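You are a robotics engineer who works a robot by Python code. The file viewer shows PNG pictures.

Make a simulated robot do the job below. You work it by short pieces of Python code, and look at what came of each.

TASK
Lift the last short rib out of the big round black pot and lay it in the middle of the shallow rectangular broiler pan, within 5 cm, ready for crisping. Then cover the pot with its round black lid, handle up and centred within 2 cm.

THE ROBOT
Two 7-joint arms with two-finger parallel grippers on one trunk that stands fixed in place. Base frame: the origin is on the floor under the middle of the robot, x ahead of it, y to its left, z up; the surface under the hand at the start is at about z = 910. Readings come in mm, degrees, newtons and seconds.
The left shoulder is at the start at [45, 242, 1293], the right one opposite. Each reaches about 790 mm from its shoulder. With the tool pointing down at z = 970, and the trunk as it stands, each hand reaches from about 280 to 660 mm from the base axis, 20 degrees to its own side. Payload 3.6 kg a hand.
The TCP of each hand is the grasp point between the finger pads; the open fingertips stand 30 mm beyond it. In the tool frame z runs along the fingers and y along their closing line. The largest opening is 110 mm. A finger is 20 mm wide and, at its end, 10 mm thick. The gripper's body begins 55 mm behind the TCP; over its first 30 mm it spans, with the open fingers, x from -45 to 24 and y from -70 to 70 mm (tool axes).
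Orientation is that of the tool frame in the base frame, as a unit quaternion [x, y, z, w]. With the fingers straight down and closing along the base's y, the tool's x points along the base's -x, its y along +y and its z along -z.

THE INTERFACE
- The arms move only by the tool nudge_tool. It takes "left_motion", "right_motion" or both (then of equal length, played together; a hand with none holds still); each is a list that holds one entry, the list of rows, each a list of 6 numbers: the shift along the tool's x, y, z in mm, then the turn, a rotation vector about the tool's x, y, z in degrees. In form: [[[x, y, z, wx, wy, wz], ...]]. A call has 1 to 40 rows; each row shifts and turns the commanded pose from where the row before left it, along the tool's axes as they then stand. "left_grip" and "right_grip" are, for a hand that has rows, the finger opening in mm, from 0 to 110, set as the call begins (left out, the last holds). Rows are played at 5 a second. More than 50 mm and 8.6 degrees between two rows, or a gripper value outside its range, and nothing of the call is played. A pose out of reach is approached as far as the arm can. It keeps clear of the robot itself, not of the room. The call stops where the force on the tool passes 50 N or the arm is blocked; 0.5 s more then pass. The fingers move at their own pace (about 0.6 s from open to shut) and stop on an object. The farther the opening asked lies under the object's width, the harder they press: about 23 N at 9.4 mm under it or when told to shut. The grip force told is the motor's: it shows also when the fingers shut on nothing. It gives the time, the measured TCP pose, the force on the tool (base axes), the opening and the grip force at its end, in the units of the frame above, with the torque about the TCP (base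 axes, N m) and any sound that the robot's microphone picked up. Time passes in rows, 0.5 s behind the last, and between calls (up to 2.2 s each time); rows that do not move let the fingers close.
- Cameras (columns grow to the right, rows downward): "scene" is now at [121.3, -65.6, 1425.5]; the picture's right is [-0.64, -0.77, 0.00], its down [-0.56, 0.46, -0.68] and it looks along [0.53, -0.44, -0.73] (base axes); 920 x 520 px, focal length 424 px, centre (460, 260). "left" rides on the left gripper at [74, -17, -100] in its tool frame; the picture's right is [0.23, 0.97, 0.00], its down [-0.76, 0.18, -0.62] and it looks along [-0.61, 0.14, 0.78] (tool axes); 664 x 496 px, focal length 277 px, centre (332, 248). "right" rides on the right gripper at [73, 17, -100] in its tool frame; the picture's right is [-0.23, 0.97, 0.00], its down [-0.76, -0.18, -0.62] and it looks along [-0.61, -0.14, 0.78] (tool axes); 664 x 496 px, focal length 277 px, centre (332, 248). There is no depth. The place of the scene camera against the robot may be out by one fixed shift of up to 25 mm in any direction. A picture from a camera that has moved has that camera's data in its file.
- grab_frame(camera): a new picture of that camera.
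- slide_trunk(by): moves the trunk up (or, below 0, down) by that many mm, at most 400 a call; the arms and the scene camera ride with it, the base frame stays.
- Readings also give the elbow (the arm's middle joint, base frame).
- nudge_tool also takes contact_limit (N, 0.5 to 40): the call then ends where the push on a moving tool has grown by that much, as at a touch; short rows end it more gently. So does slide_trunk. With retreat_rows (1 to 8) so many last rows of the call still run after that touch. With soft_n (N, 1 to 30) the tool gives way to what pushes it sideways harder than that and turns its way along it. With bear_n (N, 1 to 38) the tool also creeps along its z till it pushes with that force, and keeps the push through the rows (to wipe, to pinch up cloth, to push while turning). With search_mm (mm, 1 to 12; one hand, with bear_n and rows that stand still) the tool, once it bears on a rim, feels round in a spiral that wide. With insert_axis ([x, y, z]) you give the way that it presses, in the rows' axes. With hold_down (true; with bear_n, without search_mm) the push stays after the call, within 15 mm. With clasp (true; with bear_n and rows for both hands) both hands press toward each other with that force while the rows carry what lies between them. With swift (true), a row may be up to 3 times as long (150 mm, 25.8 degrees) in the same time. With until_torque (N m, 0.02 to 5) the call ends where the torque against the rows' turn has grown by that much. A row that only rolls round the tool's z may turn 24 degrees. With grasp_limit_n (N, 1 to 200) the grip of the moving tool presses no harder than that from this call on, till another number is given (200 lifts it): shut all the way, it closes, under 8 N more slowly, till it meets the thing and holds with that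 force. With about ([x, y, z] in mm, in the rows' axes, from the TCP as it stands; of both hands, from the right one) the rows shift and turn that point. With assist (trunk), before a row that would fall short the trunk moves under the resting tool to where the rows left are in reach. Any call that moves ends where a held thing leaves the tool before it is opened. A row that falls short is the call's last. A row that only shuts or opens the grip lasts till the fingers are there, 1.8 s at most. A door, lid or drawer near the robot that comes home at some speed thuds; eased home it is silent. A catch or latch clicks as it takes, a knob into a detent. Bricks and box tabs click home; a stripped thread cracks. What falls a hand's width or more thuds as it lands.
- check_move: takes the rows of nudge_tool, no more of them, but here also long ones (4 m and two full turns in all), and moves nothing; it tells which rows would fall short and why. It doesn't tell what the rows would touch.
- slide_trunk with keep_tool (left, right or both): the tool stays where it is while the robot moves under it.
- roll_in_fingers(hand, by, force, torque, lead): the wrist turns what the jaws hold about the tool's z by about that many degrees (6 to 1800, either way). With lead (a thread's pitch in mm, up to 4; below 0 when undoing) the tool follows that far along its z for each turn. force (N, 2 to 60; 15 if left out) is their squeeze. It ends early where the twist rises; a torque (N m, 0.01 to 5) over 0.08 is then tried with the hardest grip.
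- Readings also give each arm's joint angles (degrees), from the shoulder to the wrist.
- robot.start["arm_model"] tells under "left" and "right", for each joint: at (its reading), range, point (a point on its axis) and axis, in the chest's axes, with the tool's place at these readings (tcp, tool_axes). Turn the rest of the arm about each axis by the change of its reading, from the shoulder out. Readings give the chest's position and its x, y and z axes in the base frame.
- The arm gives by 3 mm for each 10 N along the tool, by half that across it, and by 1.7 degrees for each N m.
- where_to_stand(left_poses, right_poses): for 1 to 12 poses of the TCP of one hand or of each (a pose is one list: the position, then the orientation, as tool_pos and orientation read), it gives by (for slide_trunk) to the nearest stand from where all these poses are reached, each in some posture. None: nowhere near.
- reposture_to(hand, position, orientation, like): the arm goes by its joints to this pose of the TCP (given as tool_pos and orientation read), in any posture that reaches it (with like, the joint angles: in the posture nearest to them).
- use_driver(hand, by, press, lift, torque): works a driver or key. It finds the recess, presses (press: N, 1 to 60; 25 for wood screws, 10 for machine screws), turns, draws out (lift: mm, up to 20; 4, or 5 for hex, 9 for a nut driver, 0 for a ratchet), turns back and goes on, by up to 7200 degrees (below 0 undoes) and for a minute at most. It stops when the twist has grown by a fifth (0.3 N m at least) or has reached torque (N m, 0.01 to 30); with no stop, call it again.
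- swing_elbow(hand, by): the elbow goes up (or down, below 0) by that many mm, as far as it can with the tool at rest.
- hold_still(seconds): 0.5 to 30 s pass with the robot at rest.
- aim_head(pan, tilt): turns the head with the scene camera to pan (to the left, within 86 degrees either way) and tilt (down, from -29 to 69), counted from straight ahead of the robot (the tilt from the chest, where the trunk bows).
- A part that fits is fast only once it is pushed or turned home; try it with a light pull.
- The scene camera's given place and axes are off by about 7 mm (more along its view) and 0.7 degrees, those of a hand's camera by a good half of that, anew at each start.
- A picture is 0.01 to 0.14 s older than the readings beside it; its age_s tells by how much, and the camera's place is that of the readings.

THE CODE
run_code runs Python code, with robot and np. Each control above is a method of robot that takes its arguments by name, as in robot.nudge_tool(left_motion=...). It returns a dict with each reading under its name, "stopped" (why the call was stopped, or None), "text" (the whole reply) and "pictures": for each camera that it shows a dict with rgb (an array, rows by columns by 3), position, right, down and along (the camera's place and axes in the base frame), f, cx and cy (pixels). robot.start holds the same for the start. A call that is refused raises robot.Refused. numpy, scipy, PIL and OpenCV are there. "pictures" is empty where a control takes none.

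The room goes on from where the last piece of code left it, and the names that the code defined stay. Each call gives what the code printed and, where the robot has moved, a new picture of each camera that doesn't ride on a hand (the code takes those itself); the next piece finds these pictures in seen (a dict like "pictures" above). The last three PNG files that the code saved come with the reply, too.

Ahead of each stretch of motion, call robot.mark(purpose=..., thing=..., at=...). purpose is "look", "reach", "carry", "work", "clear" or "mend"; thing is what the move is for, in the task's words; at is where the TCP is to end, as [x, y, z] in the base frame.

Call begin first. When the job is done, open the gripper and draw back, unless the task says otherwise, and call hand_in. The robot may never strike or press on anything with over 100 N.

Request:
begin()

```text
The code runs in /workdir/runs/start0.
time_s: 0.0
left_tool_pos: [404.5, -77.6, 1423.7]
left_orientation: [-0.001, 1.0, 0.0, 0.0]
left_ft_force: [-0.2, 0.8, 0.0]
left_ft_torque: [0.0, 0.0, 0.0]
left_opening: 110.2
left_grip_force: 0.0
left_joint angles: [140.7, -13.0, -101.7, 43.9, -94.2, 137.7, -172.4]
left_elbow: [256.0, 144.4, 1506.8]
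right_tool_pos: [295.8, -426.4, 1279.9]
right_orientation: [-0.001, 1.0, 0.0, 0.001]
right_ft_force: [0.0, -0.3, 0.2]
right_ft_torque: [0.0, 0.03, -0.01]
right_opening: 109.7
right_grip_force: 0.2
right_joint angles: [19.1, 138.6, -13.3, 118.5, 161.9, -90.1, 36.3]
right_elbow: [11.9, -451.5, 1522.6]
trunk travel left (down, up): [-408.0, 355.0]
chest position: [25.6, -0.3, 1294.1]
chest axes: [[0.9976, 0.0002, -0.0687], [-0.0002, 1.0, 0.0002], [0.0687, -0.0002, 0.9976]]
head pan, tilt: [-39.5, 46.8]
at 0 s; pictures: scene
```

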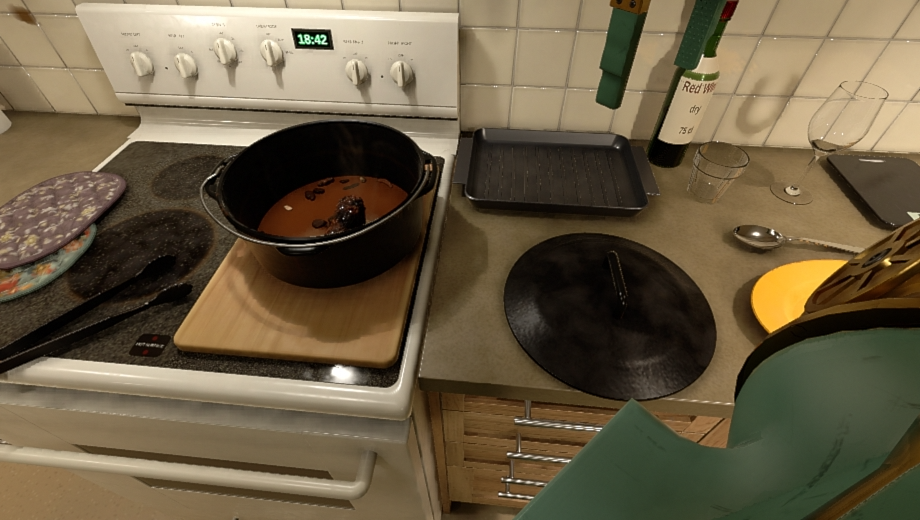

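```python
from PIL import Image
import json
print(robot.start.keys())
print(robot.start['text'])
print(robot.start['arm_model'])
P={}
for c in ['scene','left','right']:
    r=robot.grab_frame(camera=c)
    p=r['pictures'][c]; P[c]=p
    print(c,{k:v for k,v in p.items() if k!='rgb'})
    im=Image.fromarray(p['rgb']); im.resize((im.width*2,im.height*2),Image.LANCZOS).save(f'{c}0.png')
```

```text
dict_keys(['stopped', 'text', 'time_s', 'left_tool_pos', 'left_orientation', 'left_ft_force', 'left_ft_torque', 'left_opening', 'left_grip_force', 'left_joint angles', 'left_elbow', 'right_tool_pos', 'right_orientation', 'right_ft_force', 'right_ft_torque', 'right_opening', 'right_grip_force', 'right_joint angles', 'right_elbow', 'trunk travel left (down, up)', 'chest position', 'chest axes', 'head pan, tilt', 'pictures', 'arm_model'])
time_s: 0.0
left_tool_pos: [404.5, -77.6, 1423.7]
left_orientation: [-0.001, 1.0, 0.0, 0.0]
left_ft_force: [-0.2, 0.8, 0.0]
left_ft_torque: [0.0, 0.0, 0.0]
left_opening: 110.2
left_grip_force: 0.0
left_joint angles: [140.7, -13.0, -101.7, 43.9, -94.2, 137.7, -172.4]
left_elbow: [256.0, 144.4, 1506.8]
right_tool_pos: [295.8, -426.4, 1279.9]
right_orientation: [-0.001, 1.0, 0.0, 0.001]
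right_ft_force: [0.0, -0.3, 0.2]
right_ft_torque: [0.0, 0.03, -0.01]
right_opening: 109.7
right_grip_force: 0.2
right_joint angles: [19.1, 138.6, -13.3, 118.5, 161.9, -90.1, 36.3]
right_elbow: [11.9, -451.5, 1522.6]
trunk travel left (down, up): [-408.0, 355.0]
chest position: [25.6, -0.3, 1294.1]
chest axes: [[0.9976, 0.0002, -0.0687], [-0.0002, 1.0, 0.0002], [0.0687, -0.0002, 0.9976]]
head pan, tilt: [-39.5, 46.8]
{'left': {'at': [140.73, -13.01, -101.69, 43.87, -94.22, 137.68, -172.36], 'range': [[-66.0, 170.0], [-23.0, 147.0], [-147.0, 147.0], [2.0, 144.0], [-164.0, 164.0], [-164.0, 164.0], [-172.0, 172.0]], 'point': [[19.6, 174.0, 0.2], [19.6, 242.0, 0.2], [77.3, 221.0, 70.8], [212.4, 144.0, 226.9], [266.6, 83.7, 279.5], [356.0, -77.6, 345.5], [359.8, -77.6, 290.6]], 'axis': [[0.0, -1.0, 0.0002], [-0.7744, 0.0002, 0.6327], [-0.6165, 0.2249, -0.7546], [0.7872, 0.1973, -0.5843], [-0.4566, 0.8234, -0.3371], [0.0794, 0.8587, 0.5062], [-0.0688, 0.0007, 0.9976]], 'slides': [False, False, False, False, False, False, False], 'tcp': [369.0, -77.7, 155.9], 'tool_axes': [[-0.9976, -0.0013, -0.0688], [-0.0012, 1.0, -0.0008], [0.0688, -0.0007, -0.9976]]}, 'right': {'at': [19.14, 138.59, -13.28, 118.48, 161.88, -90.05, 36.3], 'range': [[-66.0, 170.0], [-23.0, 147.0], [-147.0, 147.0], [2.0, 144.0], [-164.0, 164.0], [-164.0, 164.0], [-172.0, 172.0]], 'point': [[19.5, -173.4, 0.3], [19.5, -241.4, 0.3], [-3.5, -303.3, 66.6], [-29.0, -452.8, 226.5], [67.5, -457.0, 230.2], [257.3, -424.9, 194.3], [261.1, -424.9, 139.4]], 'axis': [[0.0, -1.0, 0.0002], [-0.9446, -0.0001, -0.3281], [-0.2461, -0.6613, 0.7086], [0.0058, 0.73, 0.6834], [0.9693, 0.164, -0.1833], [0.5463, -0.6975, -0.4638], [0.0687, 0.0, -0.9976]], 'slides': [False, False, False, False, False, False, False], 'tcp': [270.4, -424.9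, 4.7], 'tool_axes': [[-0.9976, -0.0008, -0.0687], [-0.0008, 1.0, 0.0], [0.0687, 0.0, -0.9976]]}}
scene {'position': array([ 121.3,  -65.6, 1425.5]), 'right': array([-0.6365, -0.7713,  0.    ]), 'down': array([-0.5628,  0.4644, -0.6838]), 'along': array([ 0.5274, -0.4352, -0.7297]), 'f': 423.8, 'cx': 460.0, 'cy': 260.0, 'age_s': 0.113}
left {'position': array([ 329.6,  -95.2, 1524.1]), 'right': array([-2.297e-01,  9.732e-01,  3.000e-04]), 'down': array([0.7601, 0.1793, 0.6246]), 'along': array([ 0.6079,  0.1437, -0.781 ]), 'f': 277.2, 'cx': 332.0, 'cy': 248.0, 'age_s': 0.101}
right {'position': array([ 222.4, -408.7, 1379.7]), 'right': array([ 2.258e-01,  9.742e-01, -2.000e-04]), 'down': array([ 0.762 , -0.1765,  0.6229]), 'along': array([ 0.6068, -0.1408, -0.7823]), 'f': 277.2, 'cx': 332.0, 'cy': 248.0, 'age_s': 0.105}
at 0 s; pictures: scene0.png, left0.png, right0.png
```

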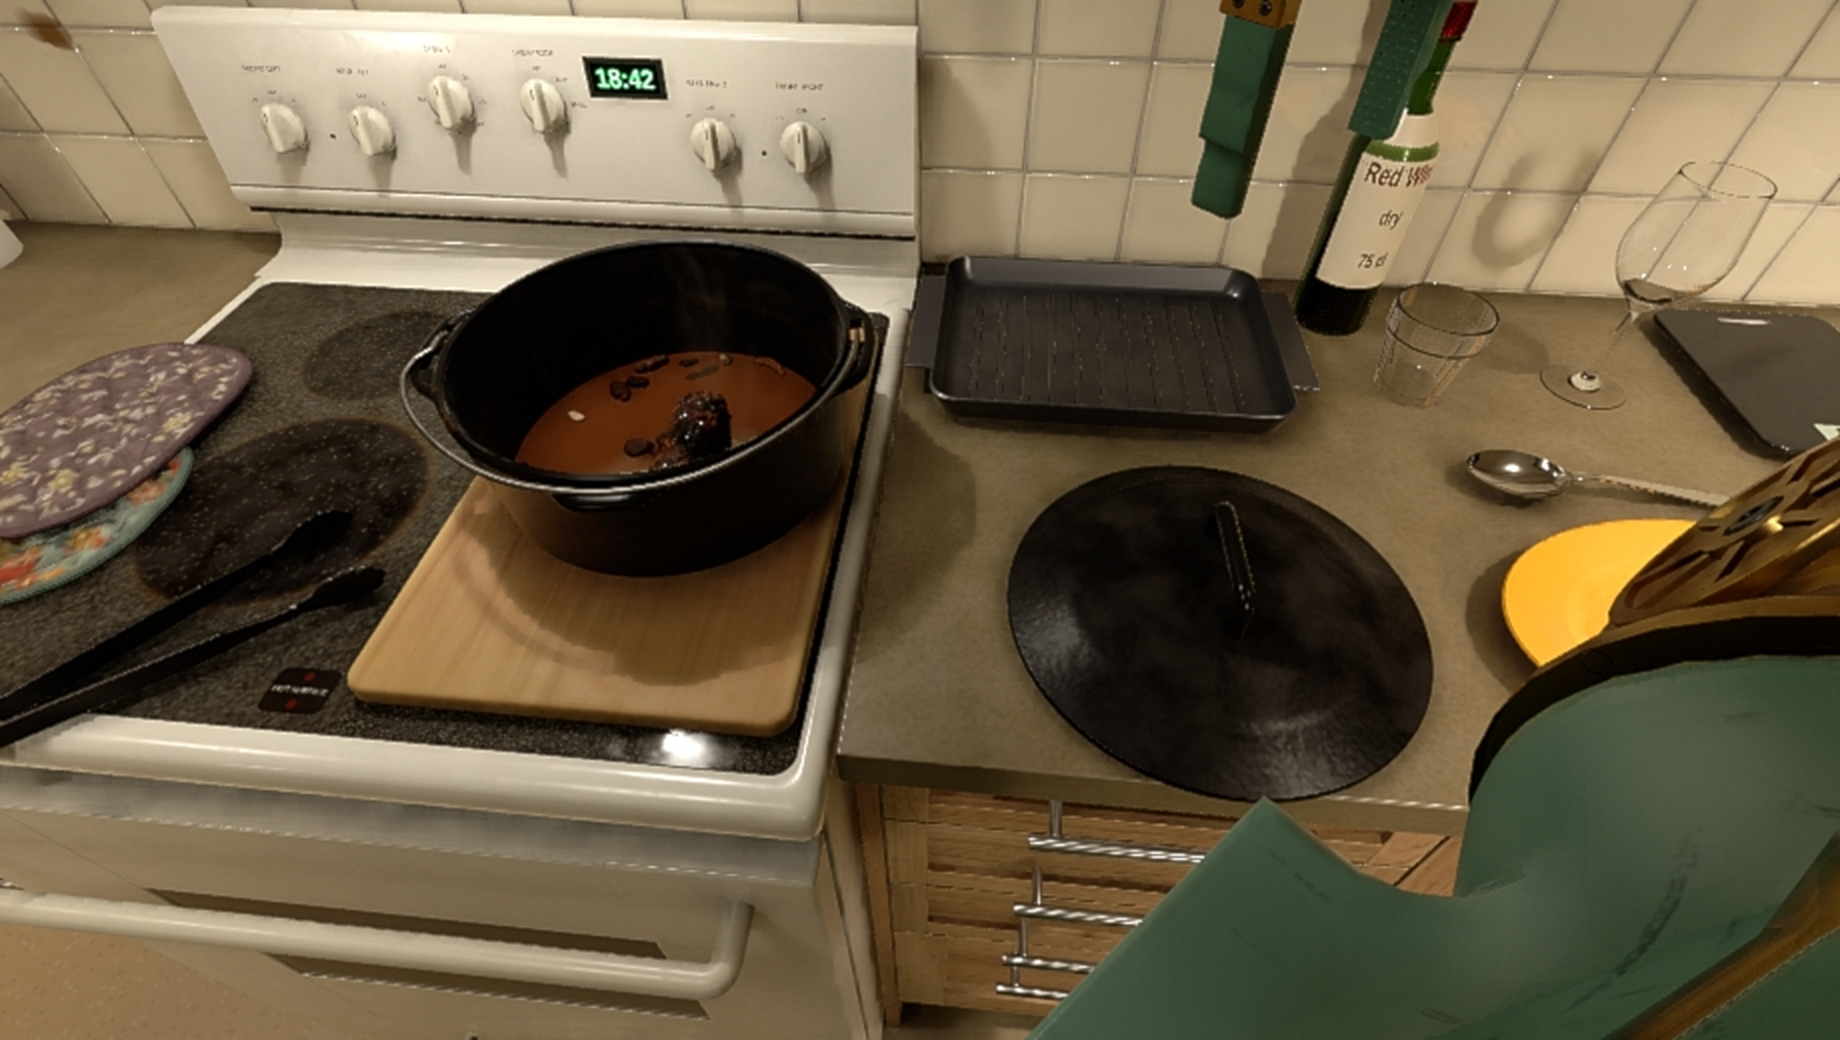

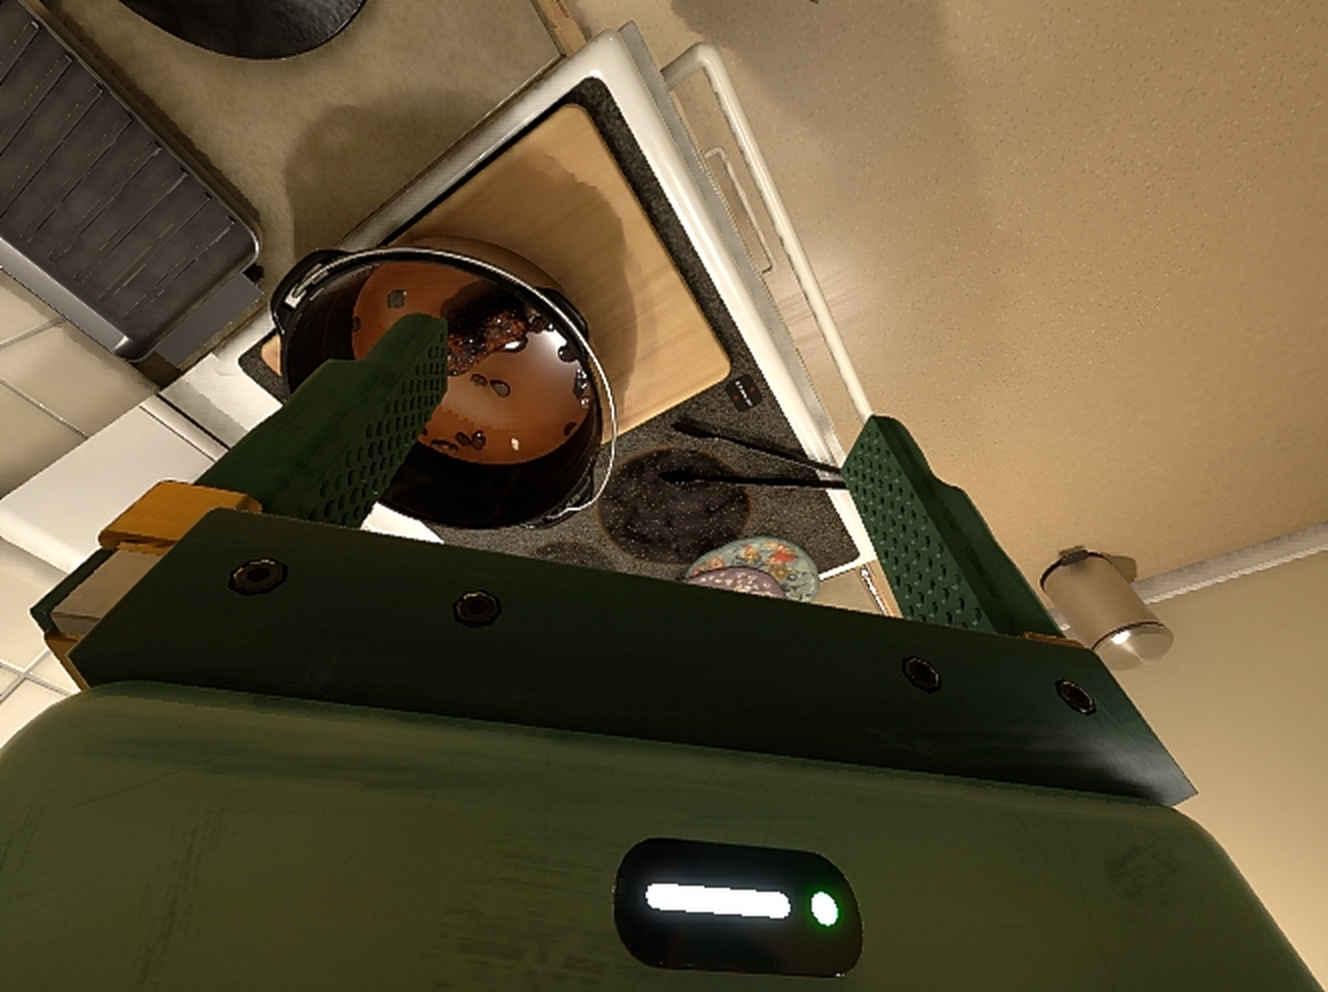

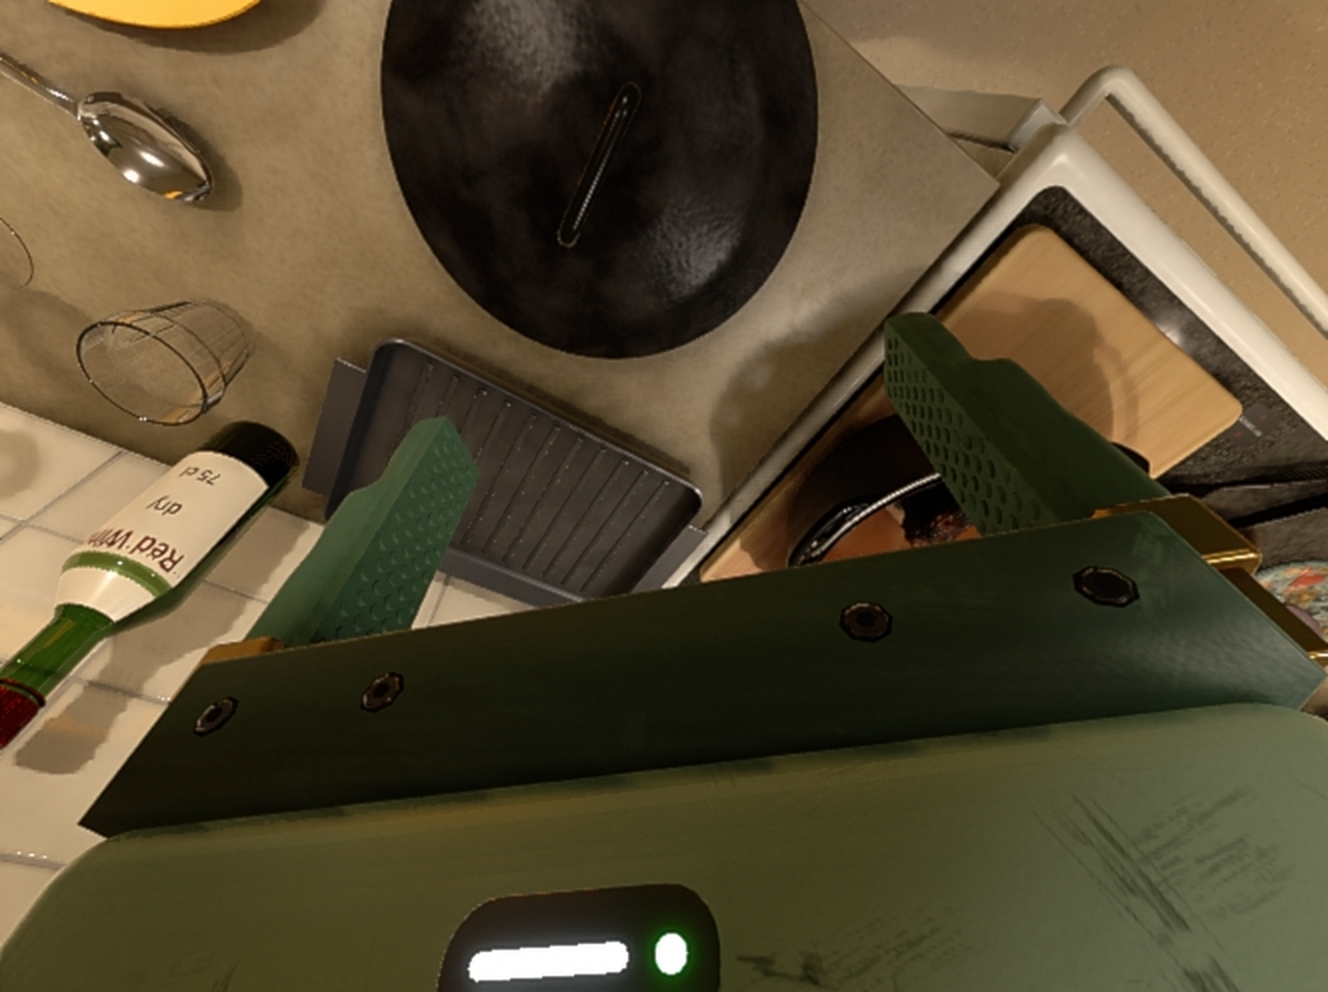

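```python
from PIL import ImageDraw
from scipy.spatial.transform import Rotation as Rot
def ray(p,u,v):
    d=np.array(p['along'])+np.array(p['right'])*(u-p['cx'])/p['f']+np.array(p['down'])*(v-p['cy'])/p['f']
    return np.array(p['position'],float),d/np.linalg.norm(d)
def onz(p,u,v,z):
    o,d=ray(p,u,v); return o+d*(z-o[2])/d[2]
def proj(p,X):
    X=np.atleast_2d(X)-np.array(p['position'])
    z=X@np.array(p['along'])
    return np.stack([p['cx']+p['f']*(X@np.array(p['right']))/z,p['cy']+p['f']*(X@np.array(p['down']))/z],-1)
def tri(obs):
    A=np.zeros((3,3));b=np.zeros(3);L=[]
    for p,u,v in obs:
        o,d=ray(p,u,v);M=np.eye(3)-np.outer(d,d);A+=M;b+=M@o;L.append((o,M))
    X=np.linalg.solve(A,b)
    return X.round(1),[round(float(np.linalg.norm(M@(X-o))),1) for o,M in L]
def crop(p,box,s,name,gamma=1.0,step=20,pts=None,lines=None):
    a=(255*(p['rgb']/255.)**gamma).astype(np.uint8)
    im=Image.fromarray(a).crop(box).resize(((box[2]-box[0])*s,(box[3]-box[1])*s),Image.BICUBIC)
    d=ImageDraw.Draw(im)
    for x in range(-(-box[0]//step)*step,box[2],step):
        X=(x-box[0])*s; d.line([(X,0),(X,8)],fill='cyan'); d.text((X+2,8),str(x),fill='cyan')
        for y in range(-(-box[1]//step)*step,box[3],step):
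            Y=(y-box[1])*s; d.line([(X-2,Y),(X+2,Y)],fill='cyan');d.line([(X,Y-2),(X,Y+2)],fill='cyan')
    for y in range(-(-box[1]//step)*step,box[3],step):
        Y=(y-box[1])*s; d.text((2,Y+2),str(y),fill='cyan')
    if pts is not None:
        for u,v in pts:
            X=(u-box[0])*s;Y=(v-box[1])*s; d.ellipse([X-1.5,Y-1.5,X+1.5,Y+1.5],fill='lime')
    im.save(name)
def avg(c,n=6):
    ps=[robot.grab_frame(camera=c)['pictures'][c] for i in range(n)]
    p=dict(ps[-1]); p['rgb']=np.mean([q['rgb'].astype(float) for q in ps],0)
    return p
for c in P: P[c]=avg(c)
crop(P['scene'],(180,100,460,380),4,'a.png',0.55)
crop(P['left'],(110,30,390,290),4,'b.png',0.55)
crop(P['scene'],(440,110,740,410),4,'c.png',0.55)
```

```text
at 0 s; pictures: a.png, b.png, c.png
```

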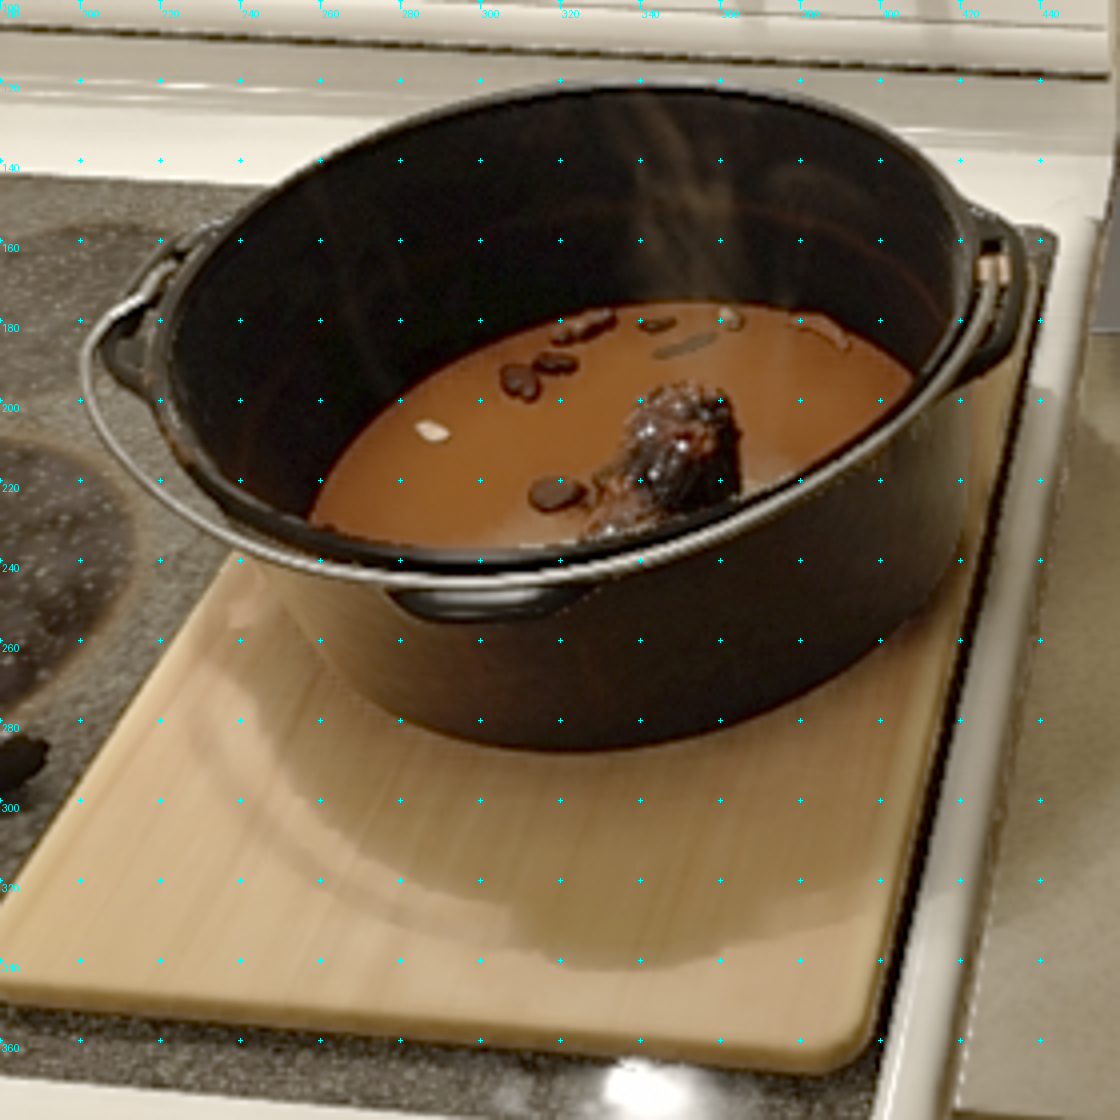

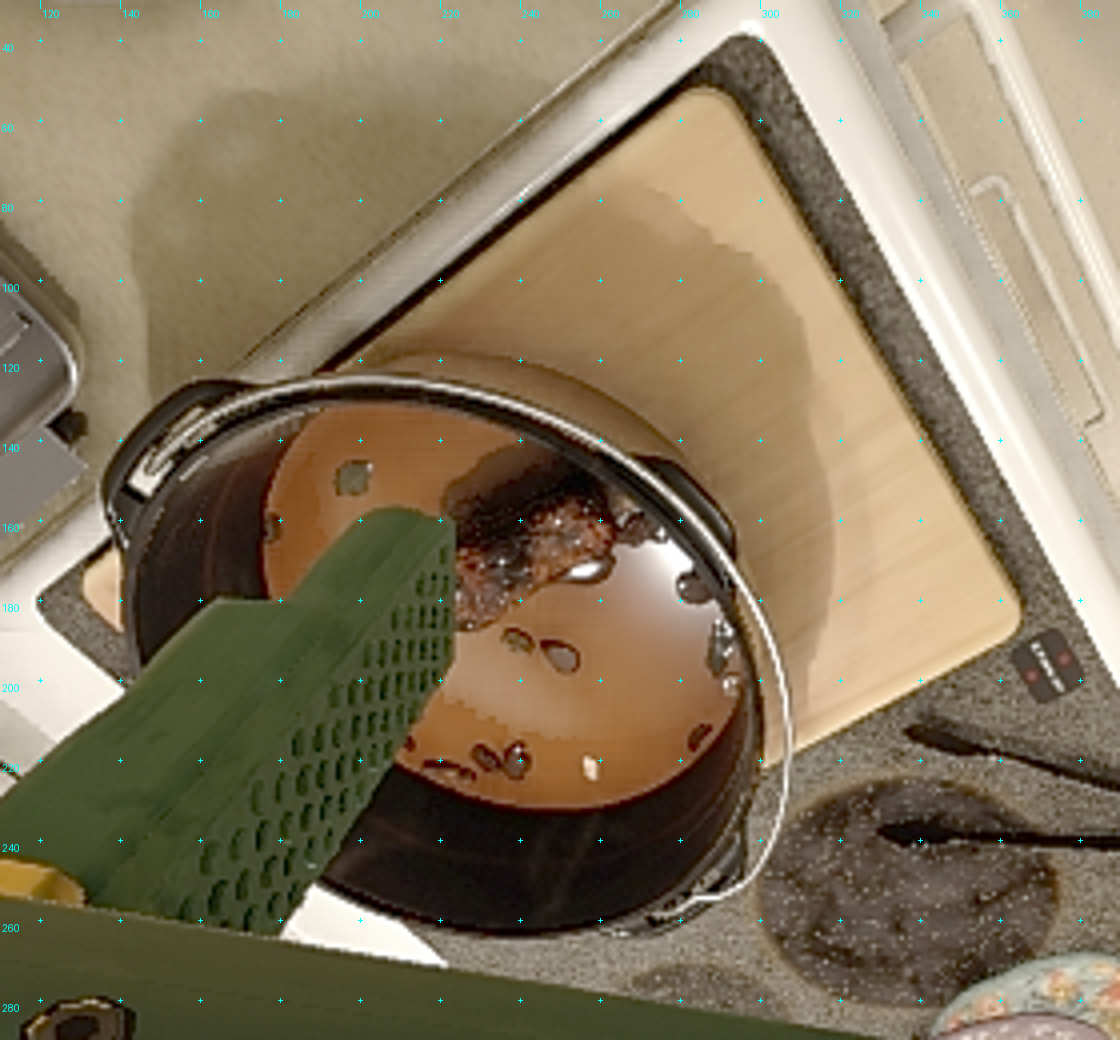

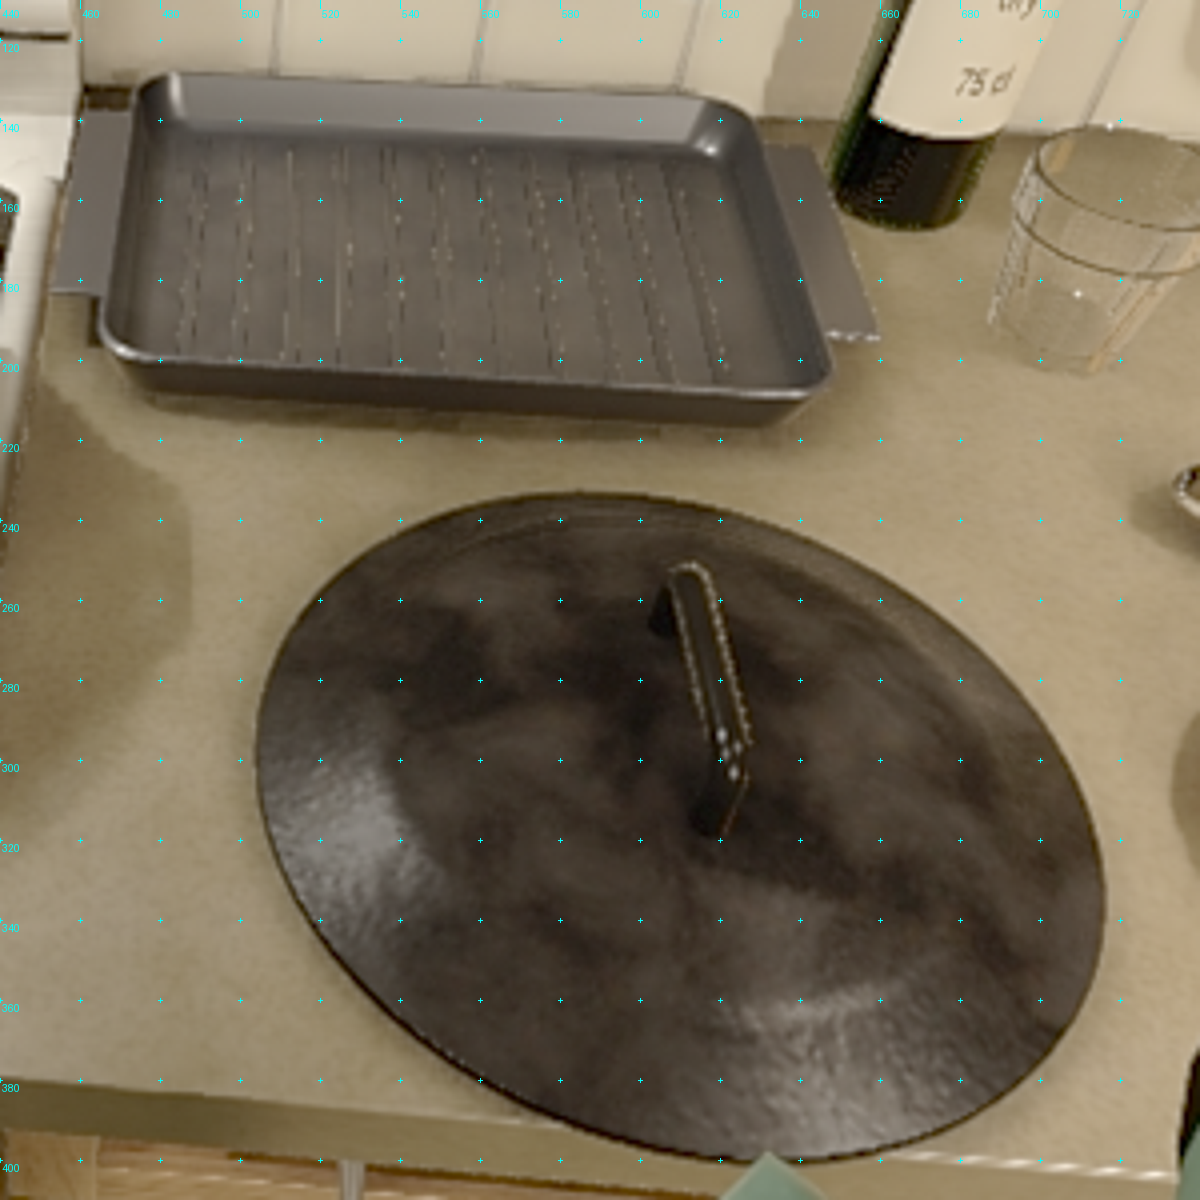

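```python
crop(P['right'],(130,0,430,310),4,'a.png',0.55)
crop(P['right'],(380,20,664,300),4,'b.png',0.55)
crop(P['left'],(0,0,220,220),5,'c.png',0.55)
```

```text
at 0 s; pictures: a.png, b.png, c.png
```

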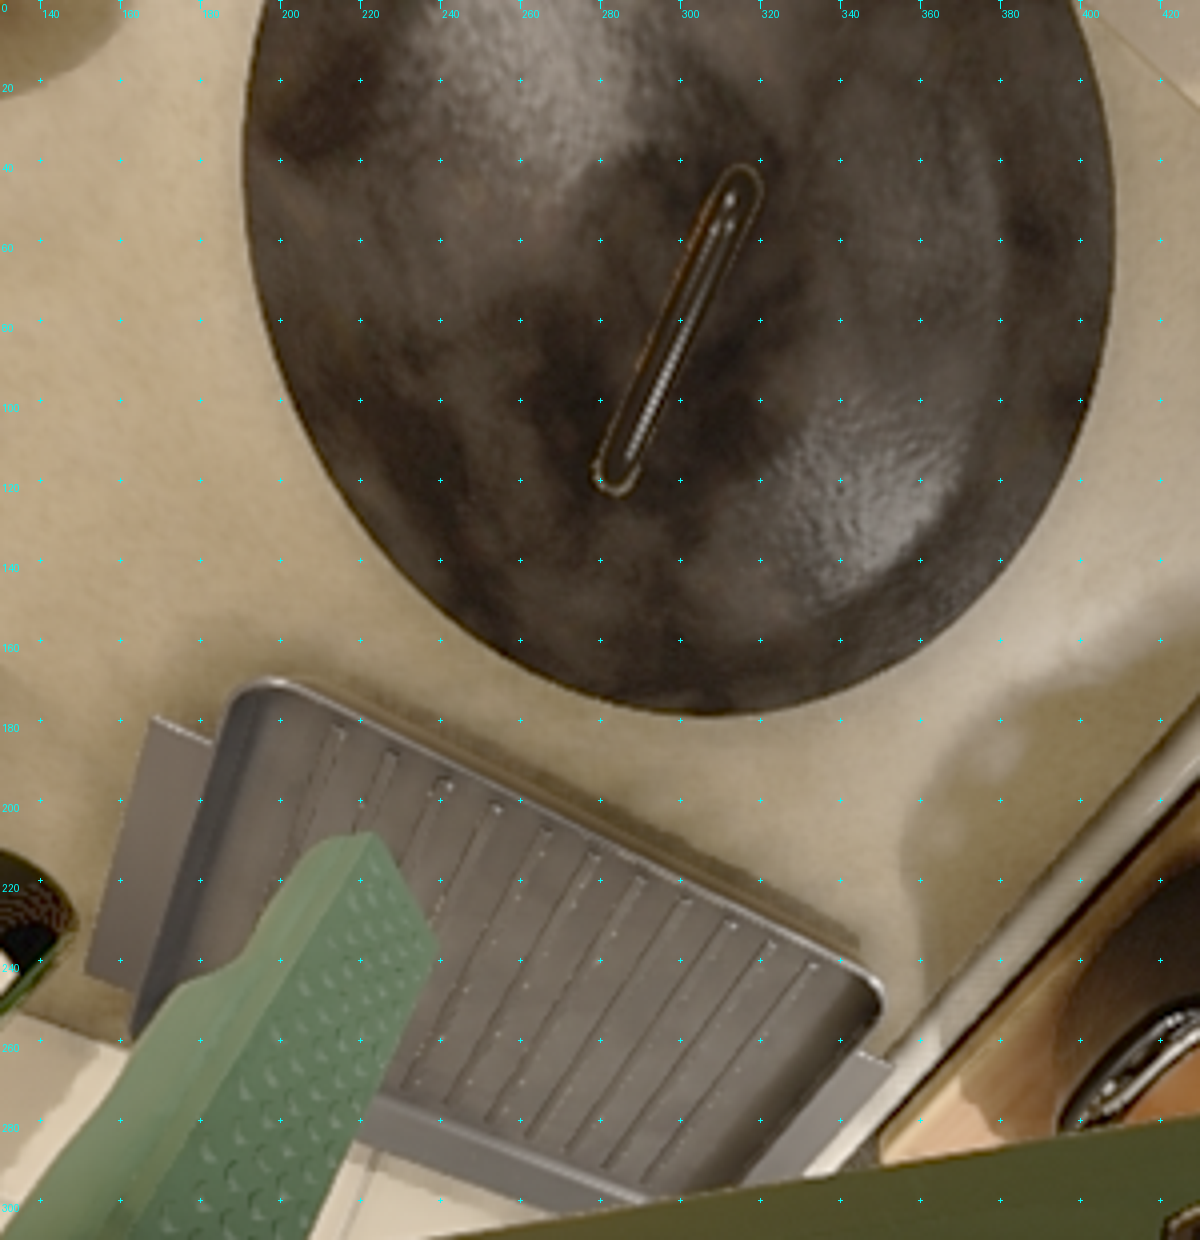

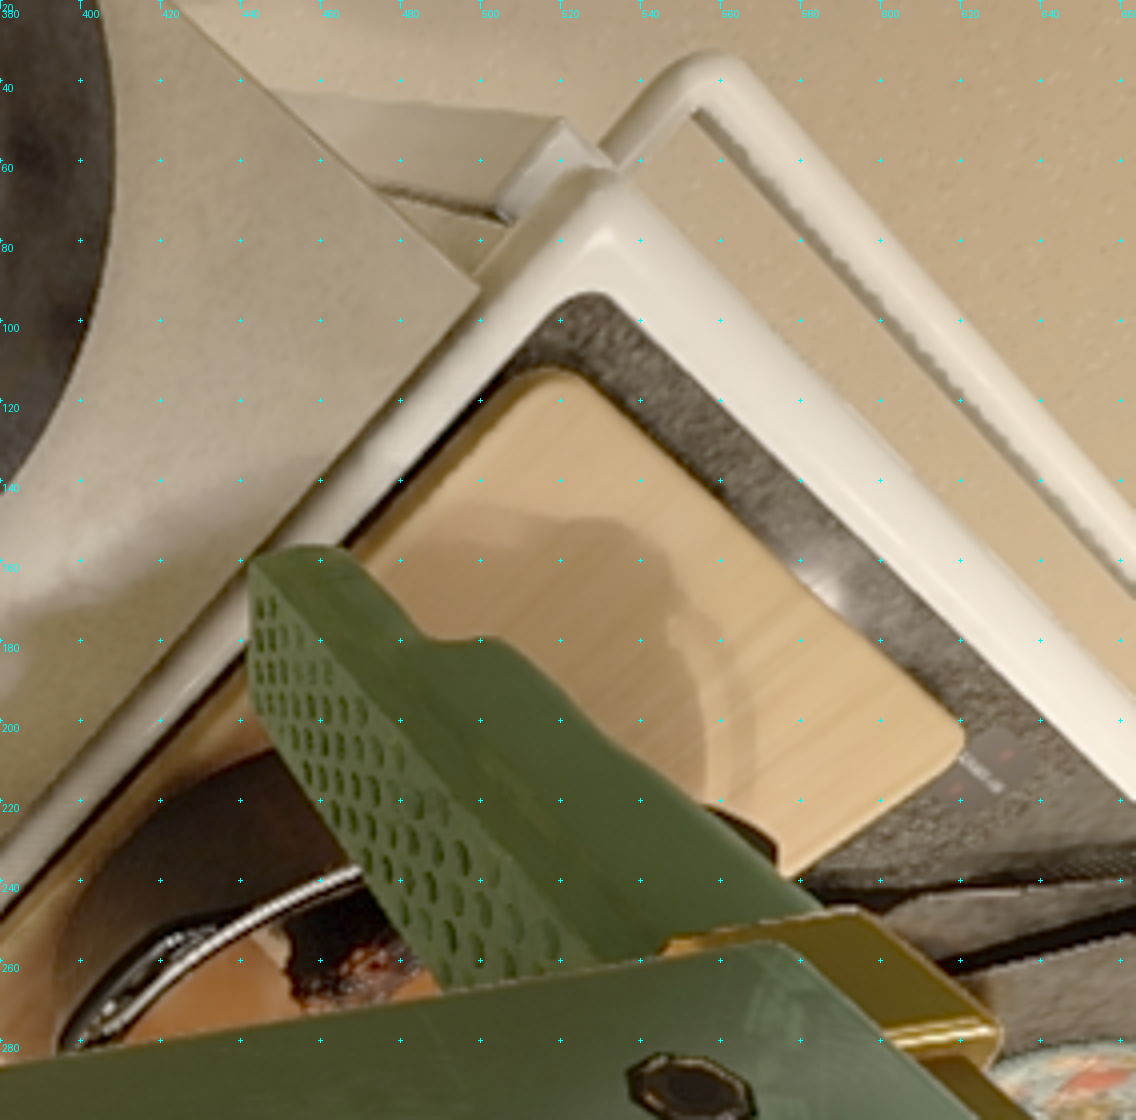

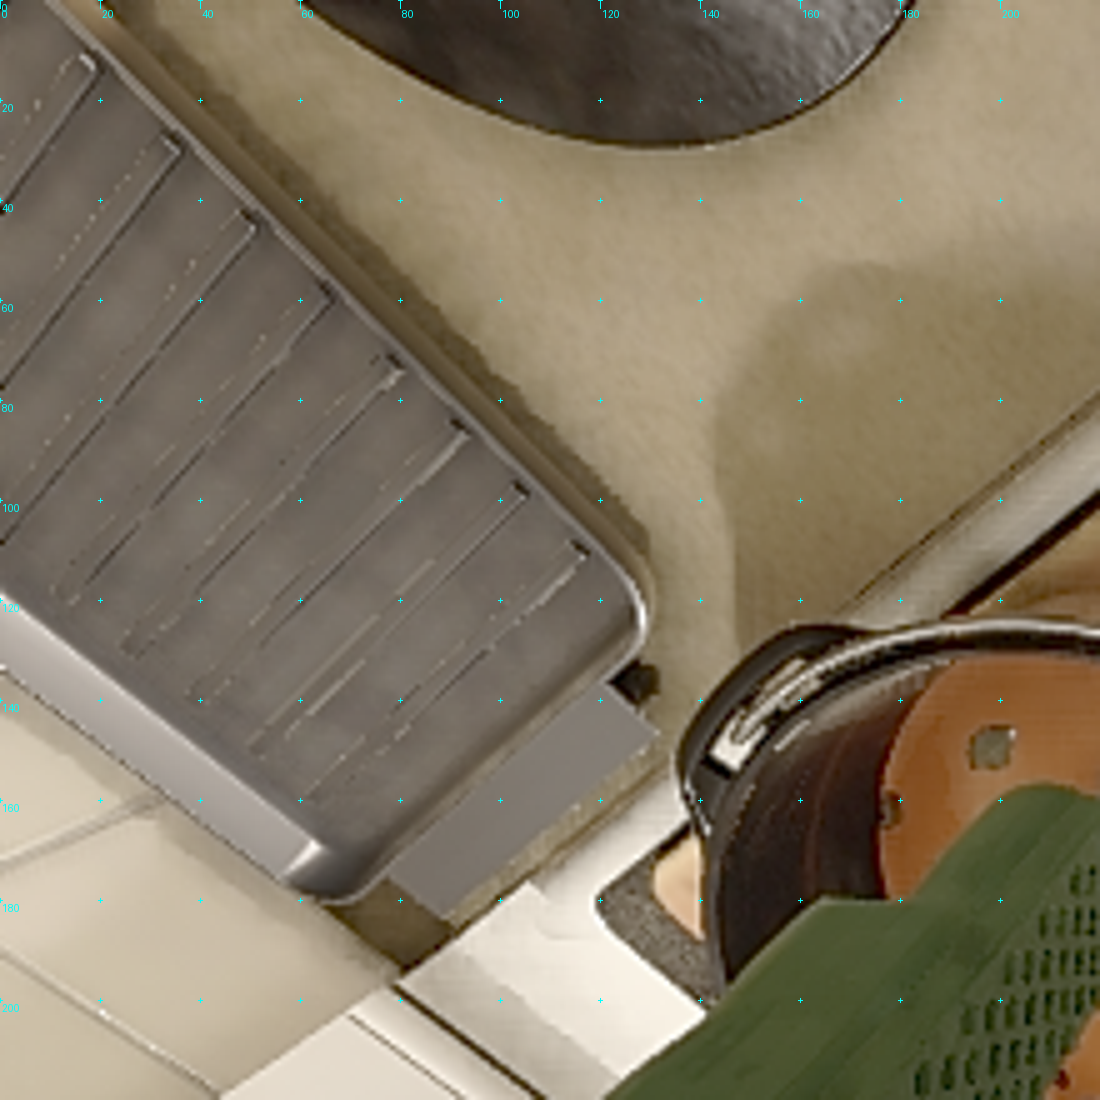

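```python
S,L,R=P['scene'],P['left'],P['right']
M={
'tabLnear':dict(S=(452.7,183),L=(131.8,146.5),R=(353.2,266.3)),
'tabLfar':dict(S=(460,137.5),L=(89,183.5)),
'tabRnear':dict(S=(660,194.5),R=(168,179)),
'tabRfar':dict(S=(643,147),R=(151.2,243)),
'counter':dict(S=(419,377),R=(499.7,92),L=(281,27.5)),
'red1':dict(S=(155,338.3),L=(368,199),R=(619.3,217.5)),
'red2':dict(S=(145.5,352),L=(376.3,194.7),R=(631.5,208.5)),
'white':dict(S=(288,207.7),L=(257.6,221.8)),
'bean':dict(S=(319,223.7),L=(250.3,194)),
'glasscorner':dict(S=(394,385.5),L=(296,38.7),R=(527.5,93)),
'hfar':dict(S=(612,255),R=(283.7,118)),
'hnear':dict(S=(623,297),R=(314.7,47)),
}
C={'S':S,'L':L,'R':R}
for k,m in M.items():
    print(k,tri([(C[c],*uv) for c,uv in m.items()]), tri([(C[c],*uv) for c,uv in m.items() if c!='S']) if len(m)==3 else '')
crop(S,(380,340,460,420),8,'a.png',0.7,10)
crop(L,(260,0,340,60),8,'b.png',0.7,10)
crop(S,(110,310,190,380),8,'c.png',0.7,10)
```

```text
tabLnear (array([ 609.3, -451.2,  957.8]), [5.2, 4.9, 3.0]) (array([ 613.9, -453.3,  947.5]), [1.5, 1.5])
tabLfar (array([ 703.3, -542.7,  976.3]), [2.9, 2.9]) 
tabRnear (array([ 348.9, -703.3,  968.8]), [2.2, 2.2]) 
tabRfar (array([ 454.8, -808.4,  969.5]), [1.7, 1.7]) 
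counter (array([ 351.8, -186.1,  926.3]), [7.0, 4.3, 7.6]) (array([ 352.2, -181.1,  909.5]), [0.8, 0.8])
red1 (array([620.6,  56.2, 937.4]), [5.3, 5.4, 3.6]) (array([626.8,  65. , 925.8]), [0.6, 0.6])
red2 (array([605.4,  71.4, 936.9]), [5.8, 5.7, 4.5]) (array([611.9,  81.5, 923.7]), [0.9, 0.9])
white (array([ 720.3, -187.2,  974. ]), [4.0, 4.0]) 
bean (array([ 649.1, -207.5,  976.1]), [4.3, 4.3]) 
glasscorner (array([ 358.8, -154.8,  937.6]), [4.5, 4.4, 3.5]) (array([ 359.2, -151.1,  927.6]), [0.9, 0.9])
hfar (array([ 298.9, -488.5, 1000.4]), [2.4, 2.4]) 
hnear (array([ 239. , -429.2, 1012. ]), [4.8, 4.8])
at 0 s; pictures: a.png, b.png, c.png
```

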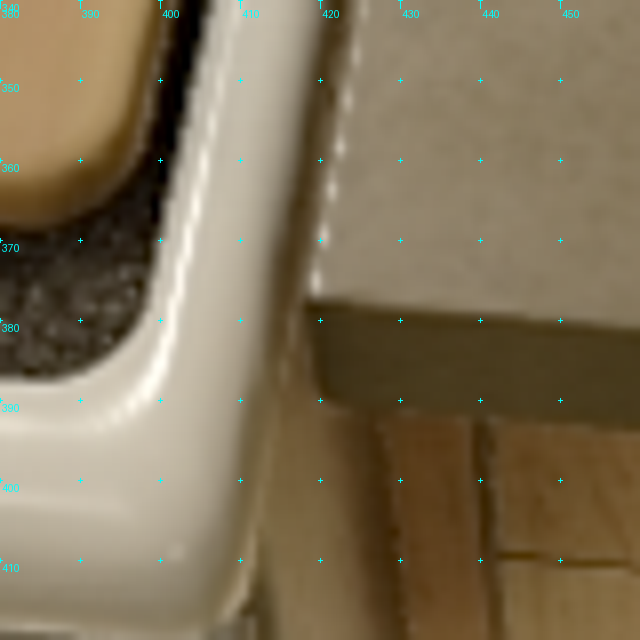

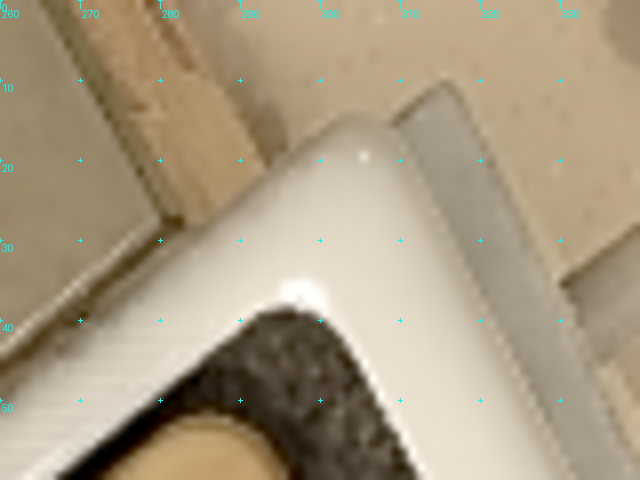

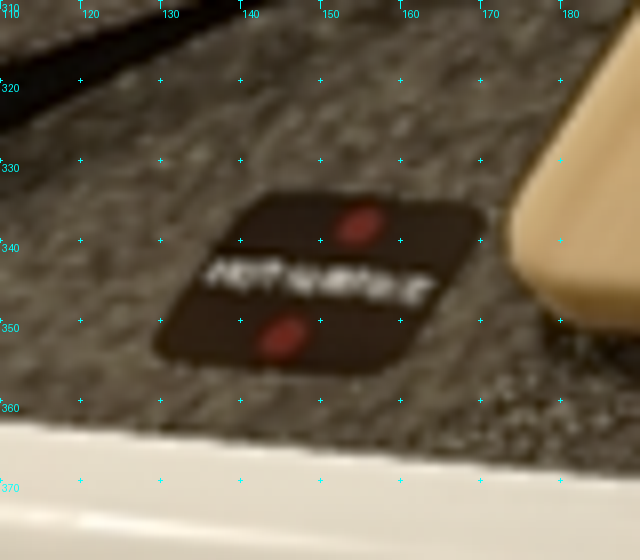

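```python
from scipy.optimize import least_squares
from scipy.ndimage import map_coordinates
def corr(p,x):
    A=np.array([p['right'],p['down'],p['along']]).T
    q=dict(p); q['position']=np.array(p['position'])+A@x[:3]
    B=A@Rot.from_rotvec(np.radians(x[3:6])).as_matrix()
    q['right'],q['down'],q['along']=B.T
    return q
def c2p(box,s,pts): return [(box[0]+x/s,box[1]+y/s) for x,y in pts]
circ={
'lid':dict(S=c2p((440,110),4,[(256,750),(275,660),(330,585),(420,525),(500,499),(590,490),(700,503),(800,538),(900,592),(1000,677),(1075,785),(1105,900),(1080,1020),(1000,1105),(900,1150),(700,1157),(600,1132),(500,1090),(400,1020),(310,915),(268,830)]),
 R=c2p((130,0),4,[(261,0),(243,160),(262,330),(320,470),(420,595),(560,685),(710,717),(850,688),(980,595),(1070,450),(1116,240),(1100,80),(1073,0)]),
 L=c2p((0,0),5,[(300,3),(400,75),(520,128),(660,150),(780,125),(860,75),(914,3)])),
'pot':dict(S=c2p((180,100),4,[(260,197),(340,147),(440,110),(540,90),(640,82),(740,90),(840,118),(920,165),(960,215),(975,270),(150,370),(162,315),(200,255),(175,445),(230,505),(320,548),(440,563),(560,558),(700,520),(820,460)]),
 L=c2p((110,30),4,[(122,620),(128,560),(170,480),(240,420),(320,890),(420,925),(520,938),(620,920),(700,870),(750,800),(763,720),(740,620),(690,540),(600,455),(480,398),(380,388)])),
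'sauce':dict(S=c2p((180,100),4,[(310,515),(350,440),(420,380),(520,330),(620,306),(700,302),(800,315),(870,345),(912,378)]),
 L=c2p((110,30),4,[(320,410),(280,455),(265,520),(272,590),(400,765),(470,798),(560,810),(640,795),(700,755),(738,700)])),
}
M['counter']['S']=(418.3,377.3);M['counter']['L']=(281,27)
M['glasscorner']['S']=(395,384.7)
M2={k:m for k,m in M.items() if k not in('hnear',)}
keys=list(M2)
x0=np.r_[np.zeros(18),np.concatenate([tri([(C[c],*uv) for c,uv in M2[k].items()])[0] for k in keys]),[270,-460,915,150],[650,-270,1070,150],[650,-270,965,135]]
def unpack(x):
    CC={c:corr(C[c],x[6*i:6*i+6]) for i,c in enumerate('SLR')}
    pts={k:x[18+3*i:21+3*i] for i,k in enumerate(keys)}
    n=18+3*len(keys)
    ci={k:x[n+4*i:n+4*i+4] for i,k in enumerate(circ)}
    return CC,pts,ci
def res(x):
    CC,pts,ci=unpack(x); r=[x[:3]/14,x[3:6]/.45,x[6:9]/2.5,x[9:12]/.25,x[12:15]/2.5,x[15:18]/.25]
    for k in keys:
        for c,uv in M2[k].items(): r.append((proj(CC[c],pts[k])[0]-uv)/(1.5 if k in('hfar','glasscorner') else .6))
    r.append([(pts['counter'][2]-910)/3])
    tz=np.array([pts[k][2] for k in keys if k.startswith('tab')]); r.append((tz-tz.mean())/1)
    r.append([(pts['red1'][2]-pts['red2'][2]),(pts['red1'][2]-pts['glasscorner'][2])/2])
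    for k in circ:
        for c,uvs in circ[k].items():
            r.append([ (np.linalg.norm(onz(CC[c],u,v,ci[k][2])[:2]-ci[k][:2])-ci[k][3])/2 for u,v in uvs])
    r.append((ci['pot'][:2]-ci['sauce'][:2])/1)
    return np.concatenate(r)
sol=least_squares(res,x0,loss='soft_l1')
np.set_printoptions(suppress=True,precision=2,linewidth=150)
CC,pts,ci=unpack(sol.x); cal={c:sol.x[6*i:6*i+6] for i,c in enumerate(['scene','left','right'])}
print(cal,pts,ci,sol.cost,sep='\n');print(res(sol.x))
print(CC['S']['position']-S['position'])
```

```text
{'scene': array([-0.52, 11.55, -8.33, -0.16, -0.06,  0.05]), 'left': array([-0.3 ,  1.12,  1.01,  0.25,  0.12, -0.29]), 'right': array([-0.54, -1.59, -0.01,  0.09, -0.1 ,  0.14])}
{'tabLnear': array([ 615.65, -454.6 ,  943.96]), 'tabLfar': array([ 727.7 , -564.7 ,  944.37]), 'tabRnear': array([ 350.67, -720.99,  944.2 ]), 'tabRfar': array([ 462.09, -832.06,  944.21]), 'counter': array([ 350.97, -182.87,  911.54]), 'red1': array([626.58,  65.65, 922.34]), 'red2': array([610.9 ,  81.06, 922.23]), 'white': array([ 737.25, -186.37,  949.4 ]), 'bean': array([ 663.95, -208.19,  950.6 ]), 'glasscorner': array([ 357.87, -151.08,  922.89]), 'hfar': array([ 297.58, -493.28,  981.22])}
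{'lid': array([ 267.53, -465.11,  920.12,  150.99]), 'pot': array([ 644.97, -234.26, 1054.39,  147.7 ]), 'sauce': array([ 645.01, -234.71,  951.37,  131.89])}
23.184193485832285
[-0.04  0.83 -0.6  -0.35 -0.14  0.12 -0.12  0.45  0.4   1.    0.47 -1.17 -0.21 -0.64 -0.    0.36 -0.39  0.56  0.23  0.11 -0.49  0.16  0.77  0.05
  0.22  0.67 -0.12  0.53 -0.22 -0.07 -0.14 -0.14 -0.72 -0.37 -0.37 -0.62  0.33  1.03  0.33  0.25 -0.92  0.51 -0.14 -0.39  0.17 -0.   -0.14 -0.54
  0.11  0.09 -0.07 -0.07  0.2   0.28 -0.05  0.02 -0.08 -0.03 -0.2   0.09 -0.29 -0.09 -0.49 -0.15  0.91 -0.62 -0.93  0.09 -0.18 -0.11 -0.1  -0.16
  0.51 -0.22  0.18  0.02  0.02  0.11 -0.27 -0.11 -0.27 -0.84 -0.51  0.26  0.91  0.9  -0.31 -0.74 -0.91 -0.45  0.01  0.55  0.39  0.3  -0.21 -0.42
 -0.21 -0.4  -0.62 -0.13  0.06 -0.48  0.3   0.46  0.08 -0.38  0.02  0.03 -0.19 -0.53  0.32  0.7   0.49 -0.11  0.62  0.33  0.03  0.11  0.59  0.38
  0.48  1.43  1.01 -0.05 -0.34 -1.02 -1.48 -0.95 -0.42  0.2  -0.4  -0.35 -0.33 -0.87  0.11  0.99  0.4   0.43 -1.03 -2.19  1.35  0.47 -0.73 -0.38
  2.5   0.47  0.1  -0.63 -1.16 -0.28 -0.12  0.28  0.44  1.31  1.47  0.2  -0.52  0.12 -0.06  0.17 -0.04 -0.41  0.03 -0.11 -0.05  0.19  0.89 -0.17
 -0.75  0.79  0.93 -0.   -0.04 -0.46 -0.12 -0.05  0.45]
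[-10.56   9.39  -1.82]
at 0 s; pictures: none, as the robot has not moved
```

```python
def topview(p,x0,x1,y0,y1,z,s=3,gamma=.6,step=20):
    xs=np.arange(x1,x0,-1/s);ys=np.arange(y1,y0,-1/s)
    X,Y=np.meshgrid(xs,ys,indexing='ij')
    uv=proj(p,np.stack([X.ravel(),Y.ravel(),np.full(X.size,z)],-1))-.5
    a=np.stack([map_coordinates(p['rgb'][...,i].astype(float),[uv[:,1],uv[:,0]],order=1).reshape(X.shape) for i in range(3)],-1)
    im=Image.fromarray((255*(a/255)**gamma).astype(np.uint8));d=ImageDraw.Draw(im)
    for x in range(-(-x0//step)*step,x1,step):
        d.text((2,(x1-x)*s),str(x),fill='cyan')
        for y in range(-(-y0//step)*step,y1,step):
            u,v=(y1-y)*s,(x1-x)*s; d.line([(u-2,v),(u+2,v)],fill='cyan');d.line([(u,v-2),(u,v+2)],fill='cyan')
    for y in range(-(-y0//step)*step,y1,step): d.text(((y1-y)*s,2),str(y),fill='cyan')
    return im
def hcat(ims,name):
    o=Image.new('RGB',(sum(i.width for i in ims),max(i.height for i in ims)));x=0
    for i in ims:o.paste(i,(x,0));x+=i.width
    o.save(name)
hcat([topview(CC[c],530,730,-330,-160,951,3) for c in 'SLR'],'a.png')
hcat([topview(CC[c],530,730,-330,-160,990,3) for c in 'SLR'],'b.png')
topview(CC['S'],50,950,-1000,0,912,1,step=100).save('c.png')
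def ori(yaw,tilt,roll=0):
    # fingers down, leaning outward by tilt toward azimuth yaw; roll about tool z
    return Rot.from_euler('z',yaw,degrees=True)*Rot.from_euler('y',-tilt,degrees=True)*Rot.from_quat([0,1,0,0])*Rot.from_euler('z',roll,degrees=True)
print(ori(0,20).as_matrix())
for t in (0,10,20,30):
    for nm,pos,yaw in (('rib',[620,-240,975],0),('pan',[539,-643,948],-35),('lid',[268,-465,985],-43),('pot',[645,-234,1130],0)):
        r=robot.where_to_stand(right_poses=[pos+list(ori(yaw,t).as_quat())]); print(t,nm,r['text'])
```

```text
[[-0.94  0.    0.34]
 [ 0.    1.    0.  ]
 [-0.34  0.   -0.94]]
0 rib by: -300.0
0 pan by: None
0 lid by: 0.0
0 pot by: None
10 rib by: -200.0
10 pan by: -300.0
10 lid by: 0.0
10 pot by: -100.0
20 rib by: -100.0
20 pan by: -300.0
20 lid by: 0.0
20 pot by: -100.0
30 rib by: -100.0
30 pan by: -300.0
30 lid by: 0.0
30 pot by: -100.0
at 0 s; pictures: scene, a.png, b.png, c.png
```

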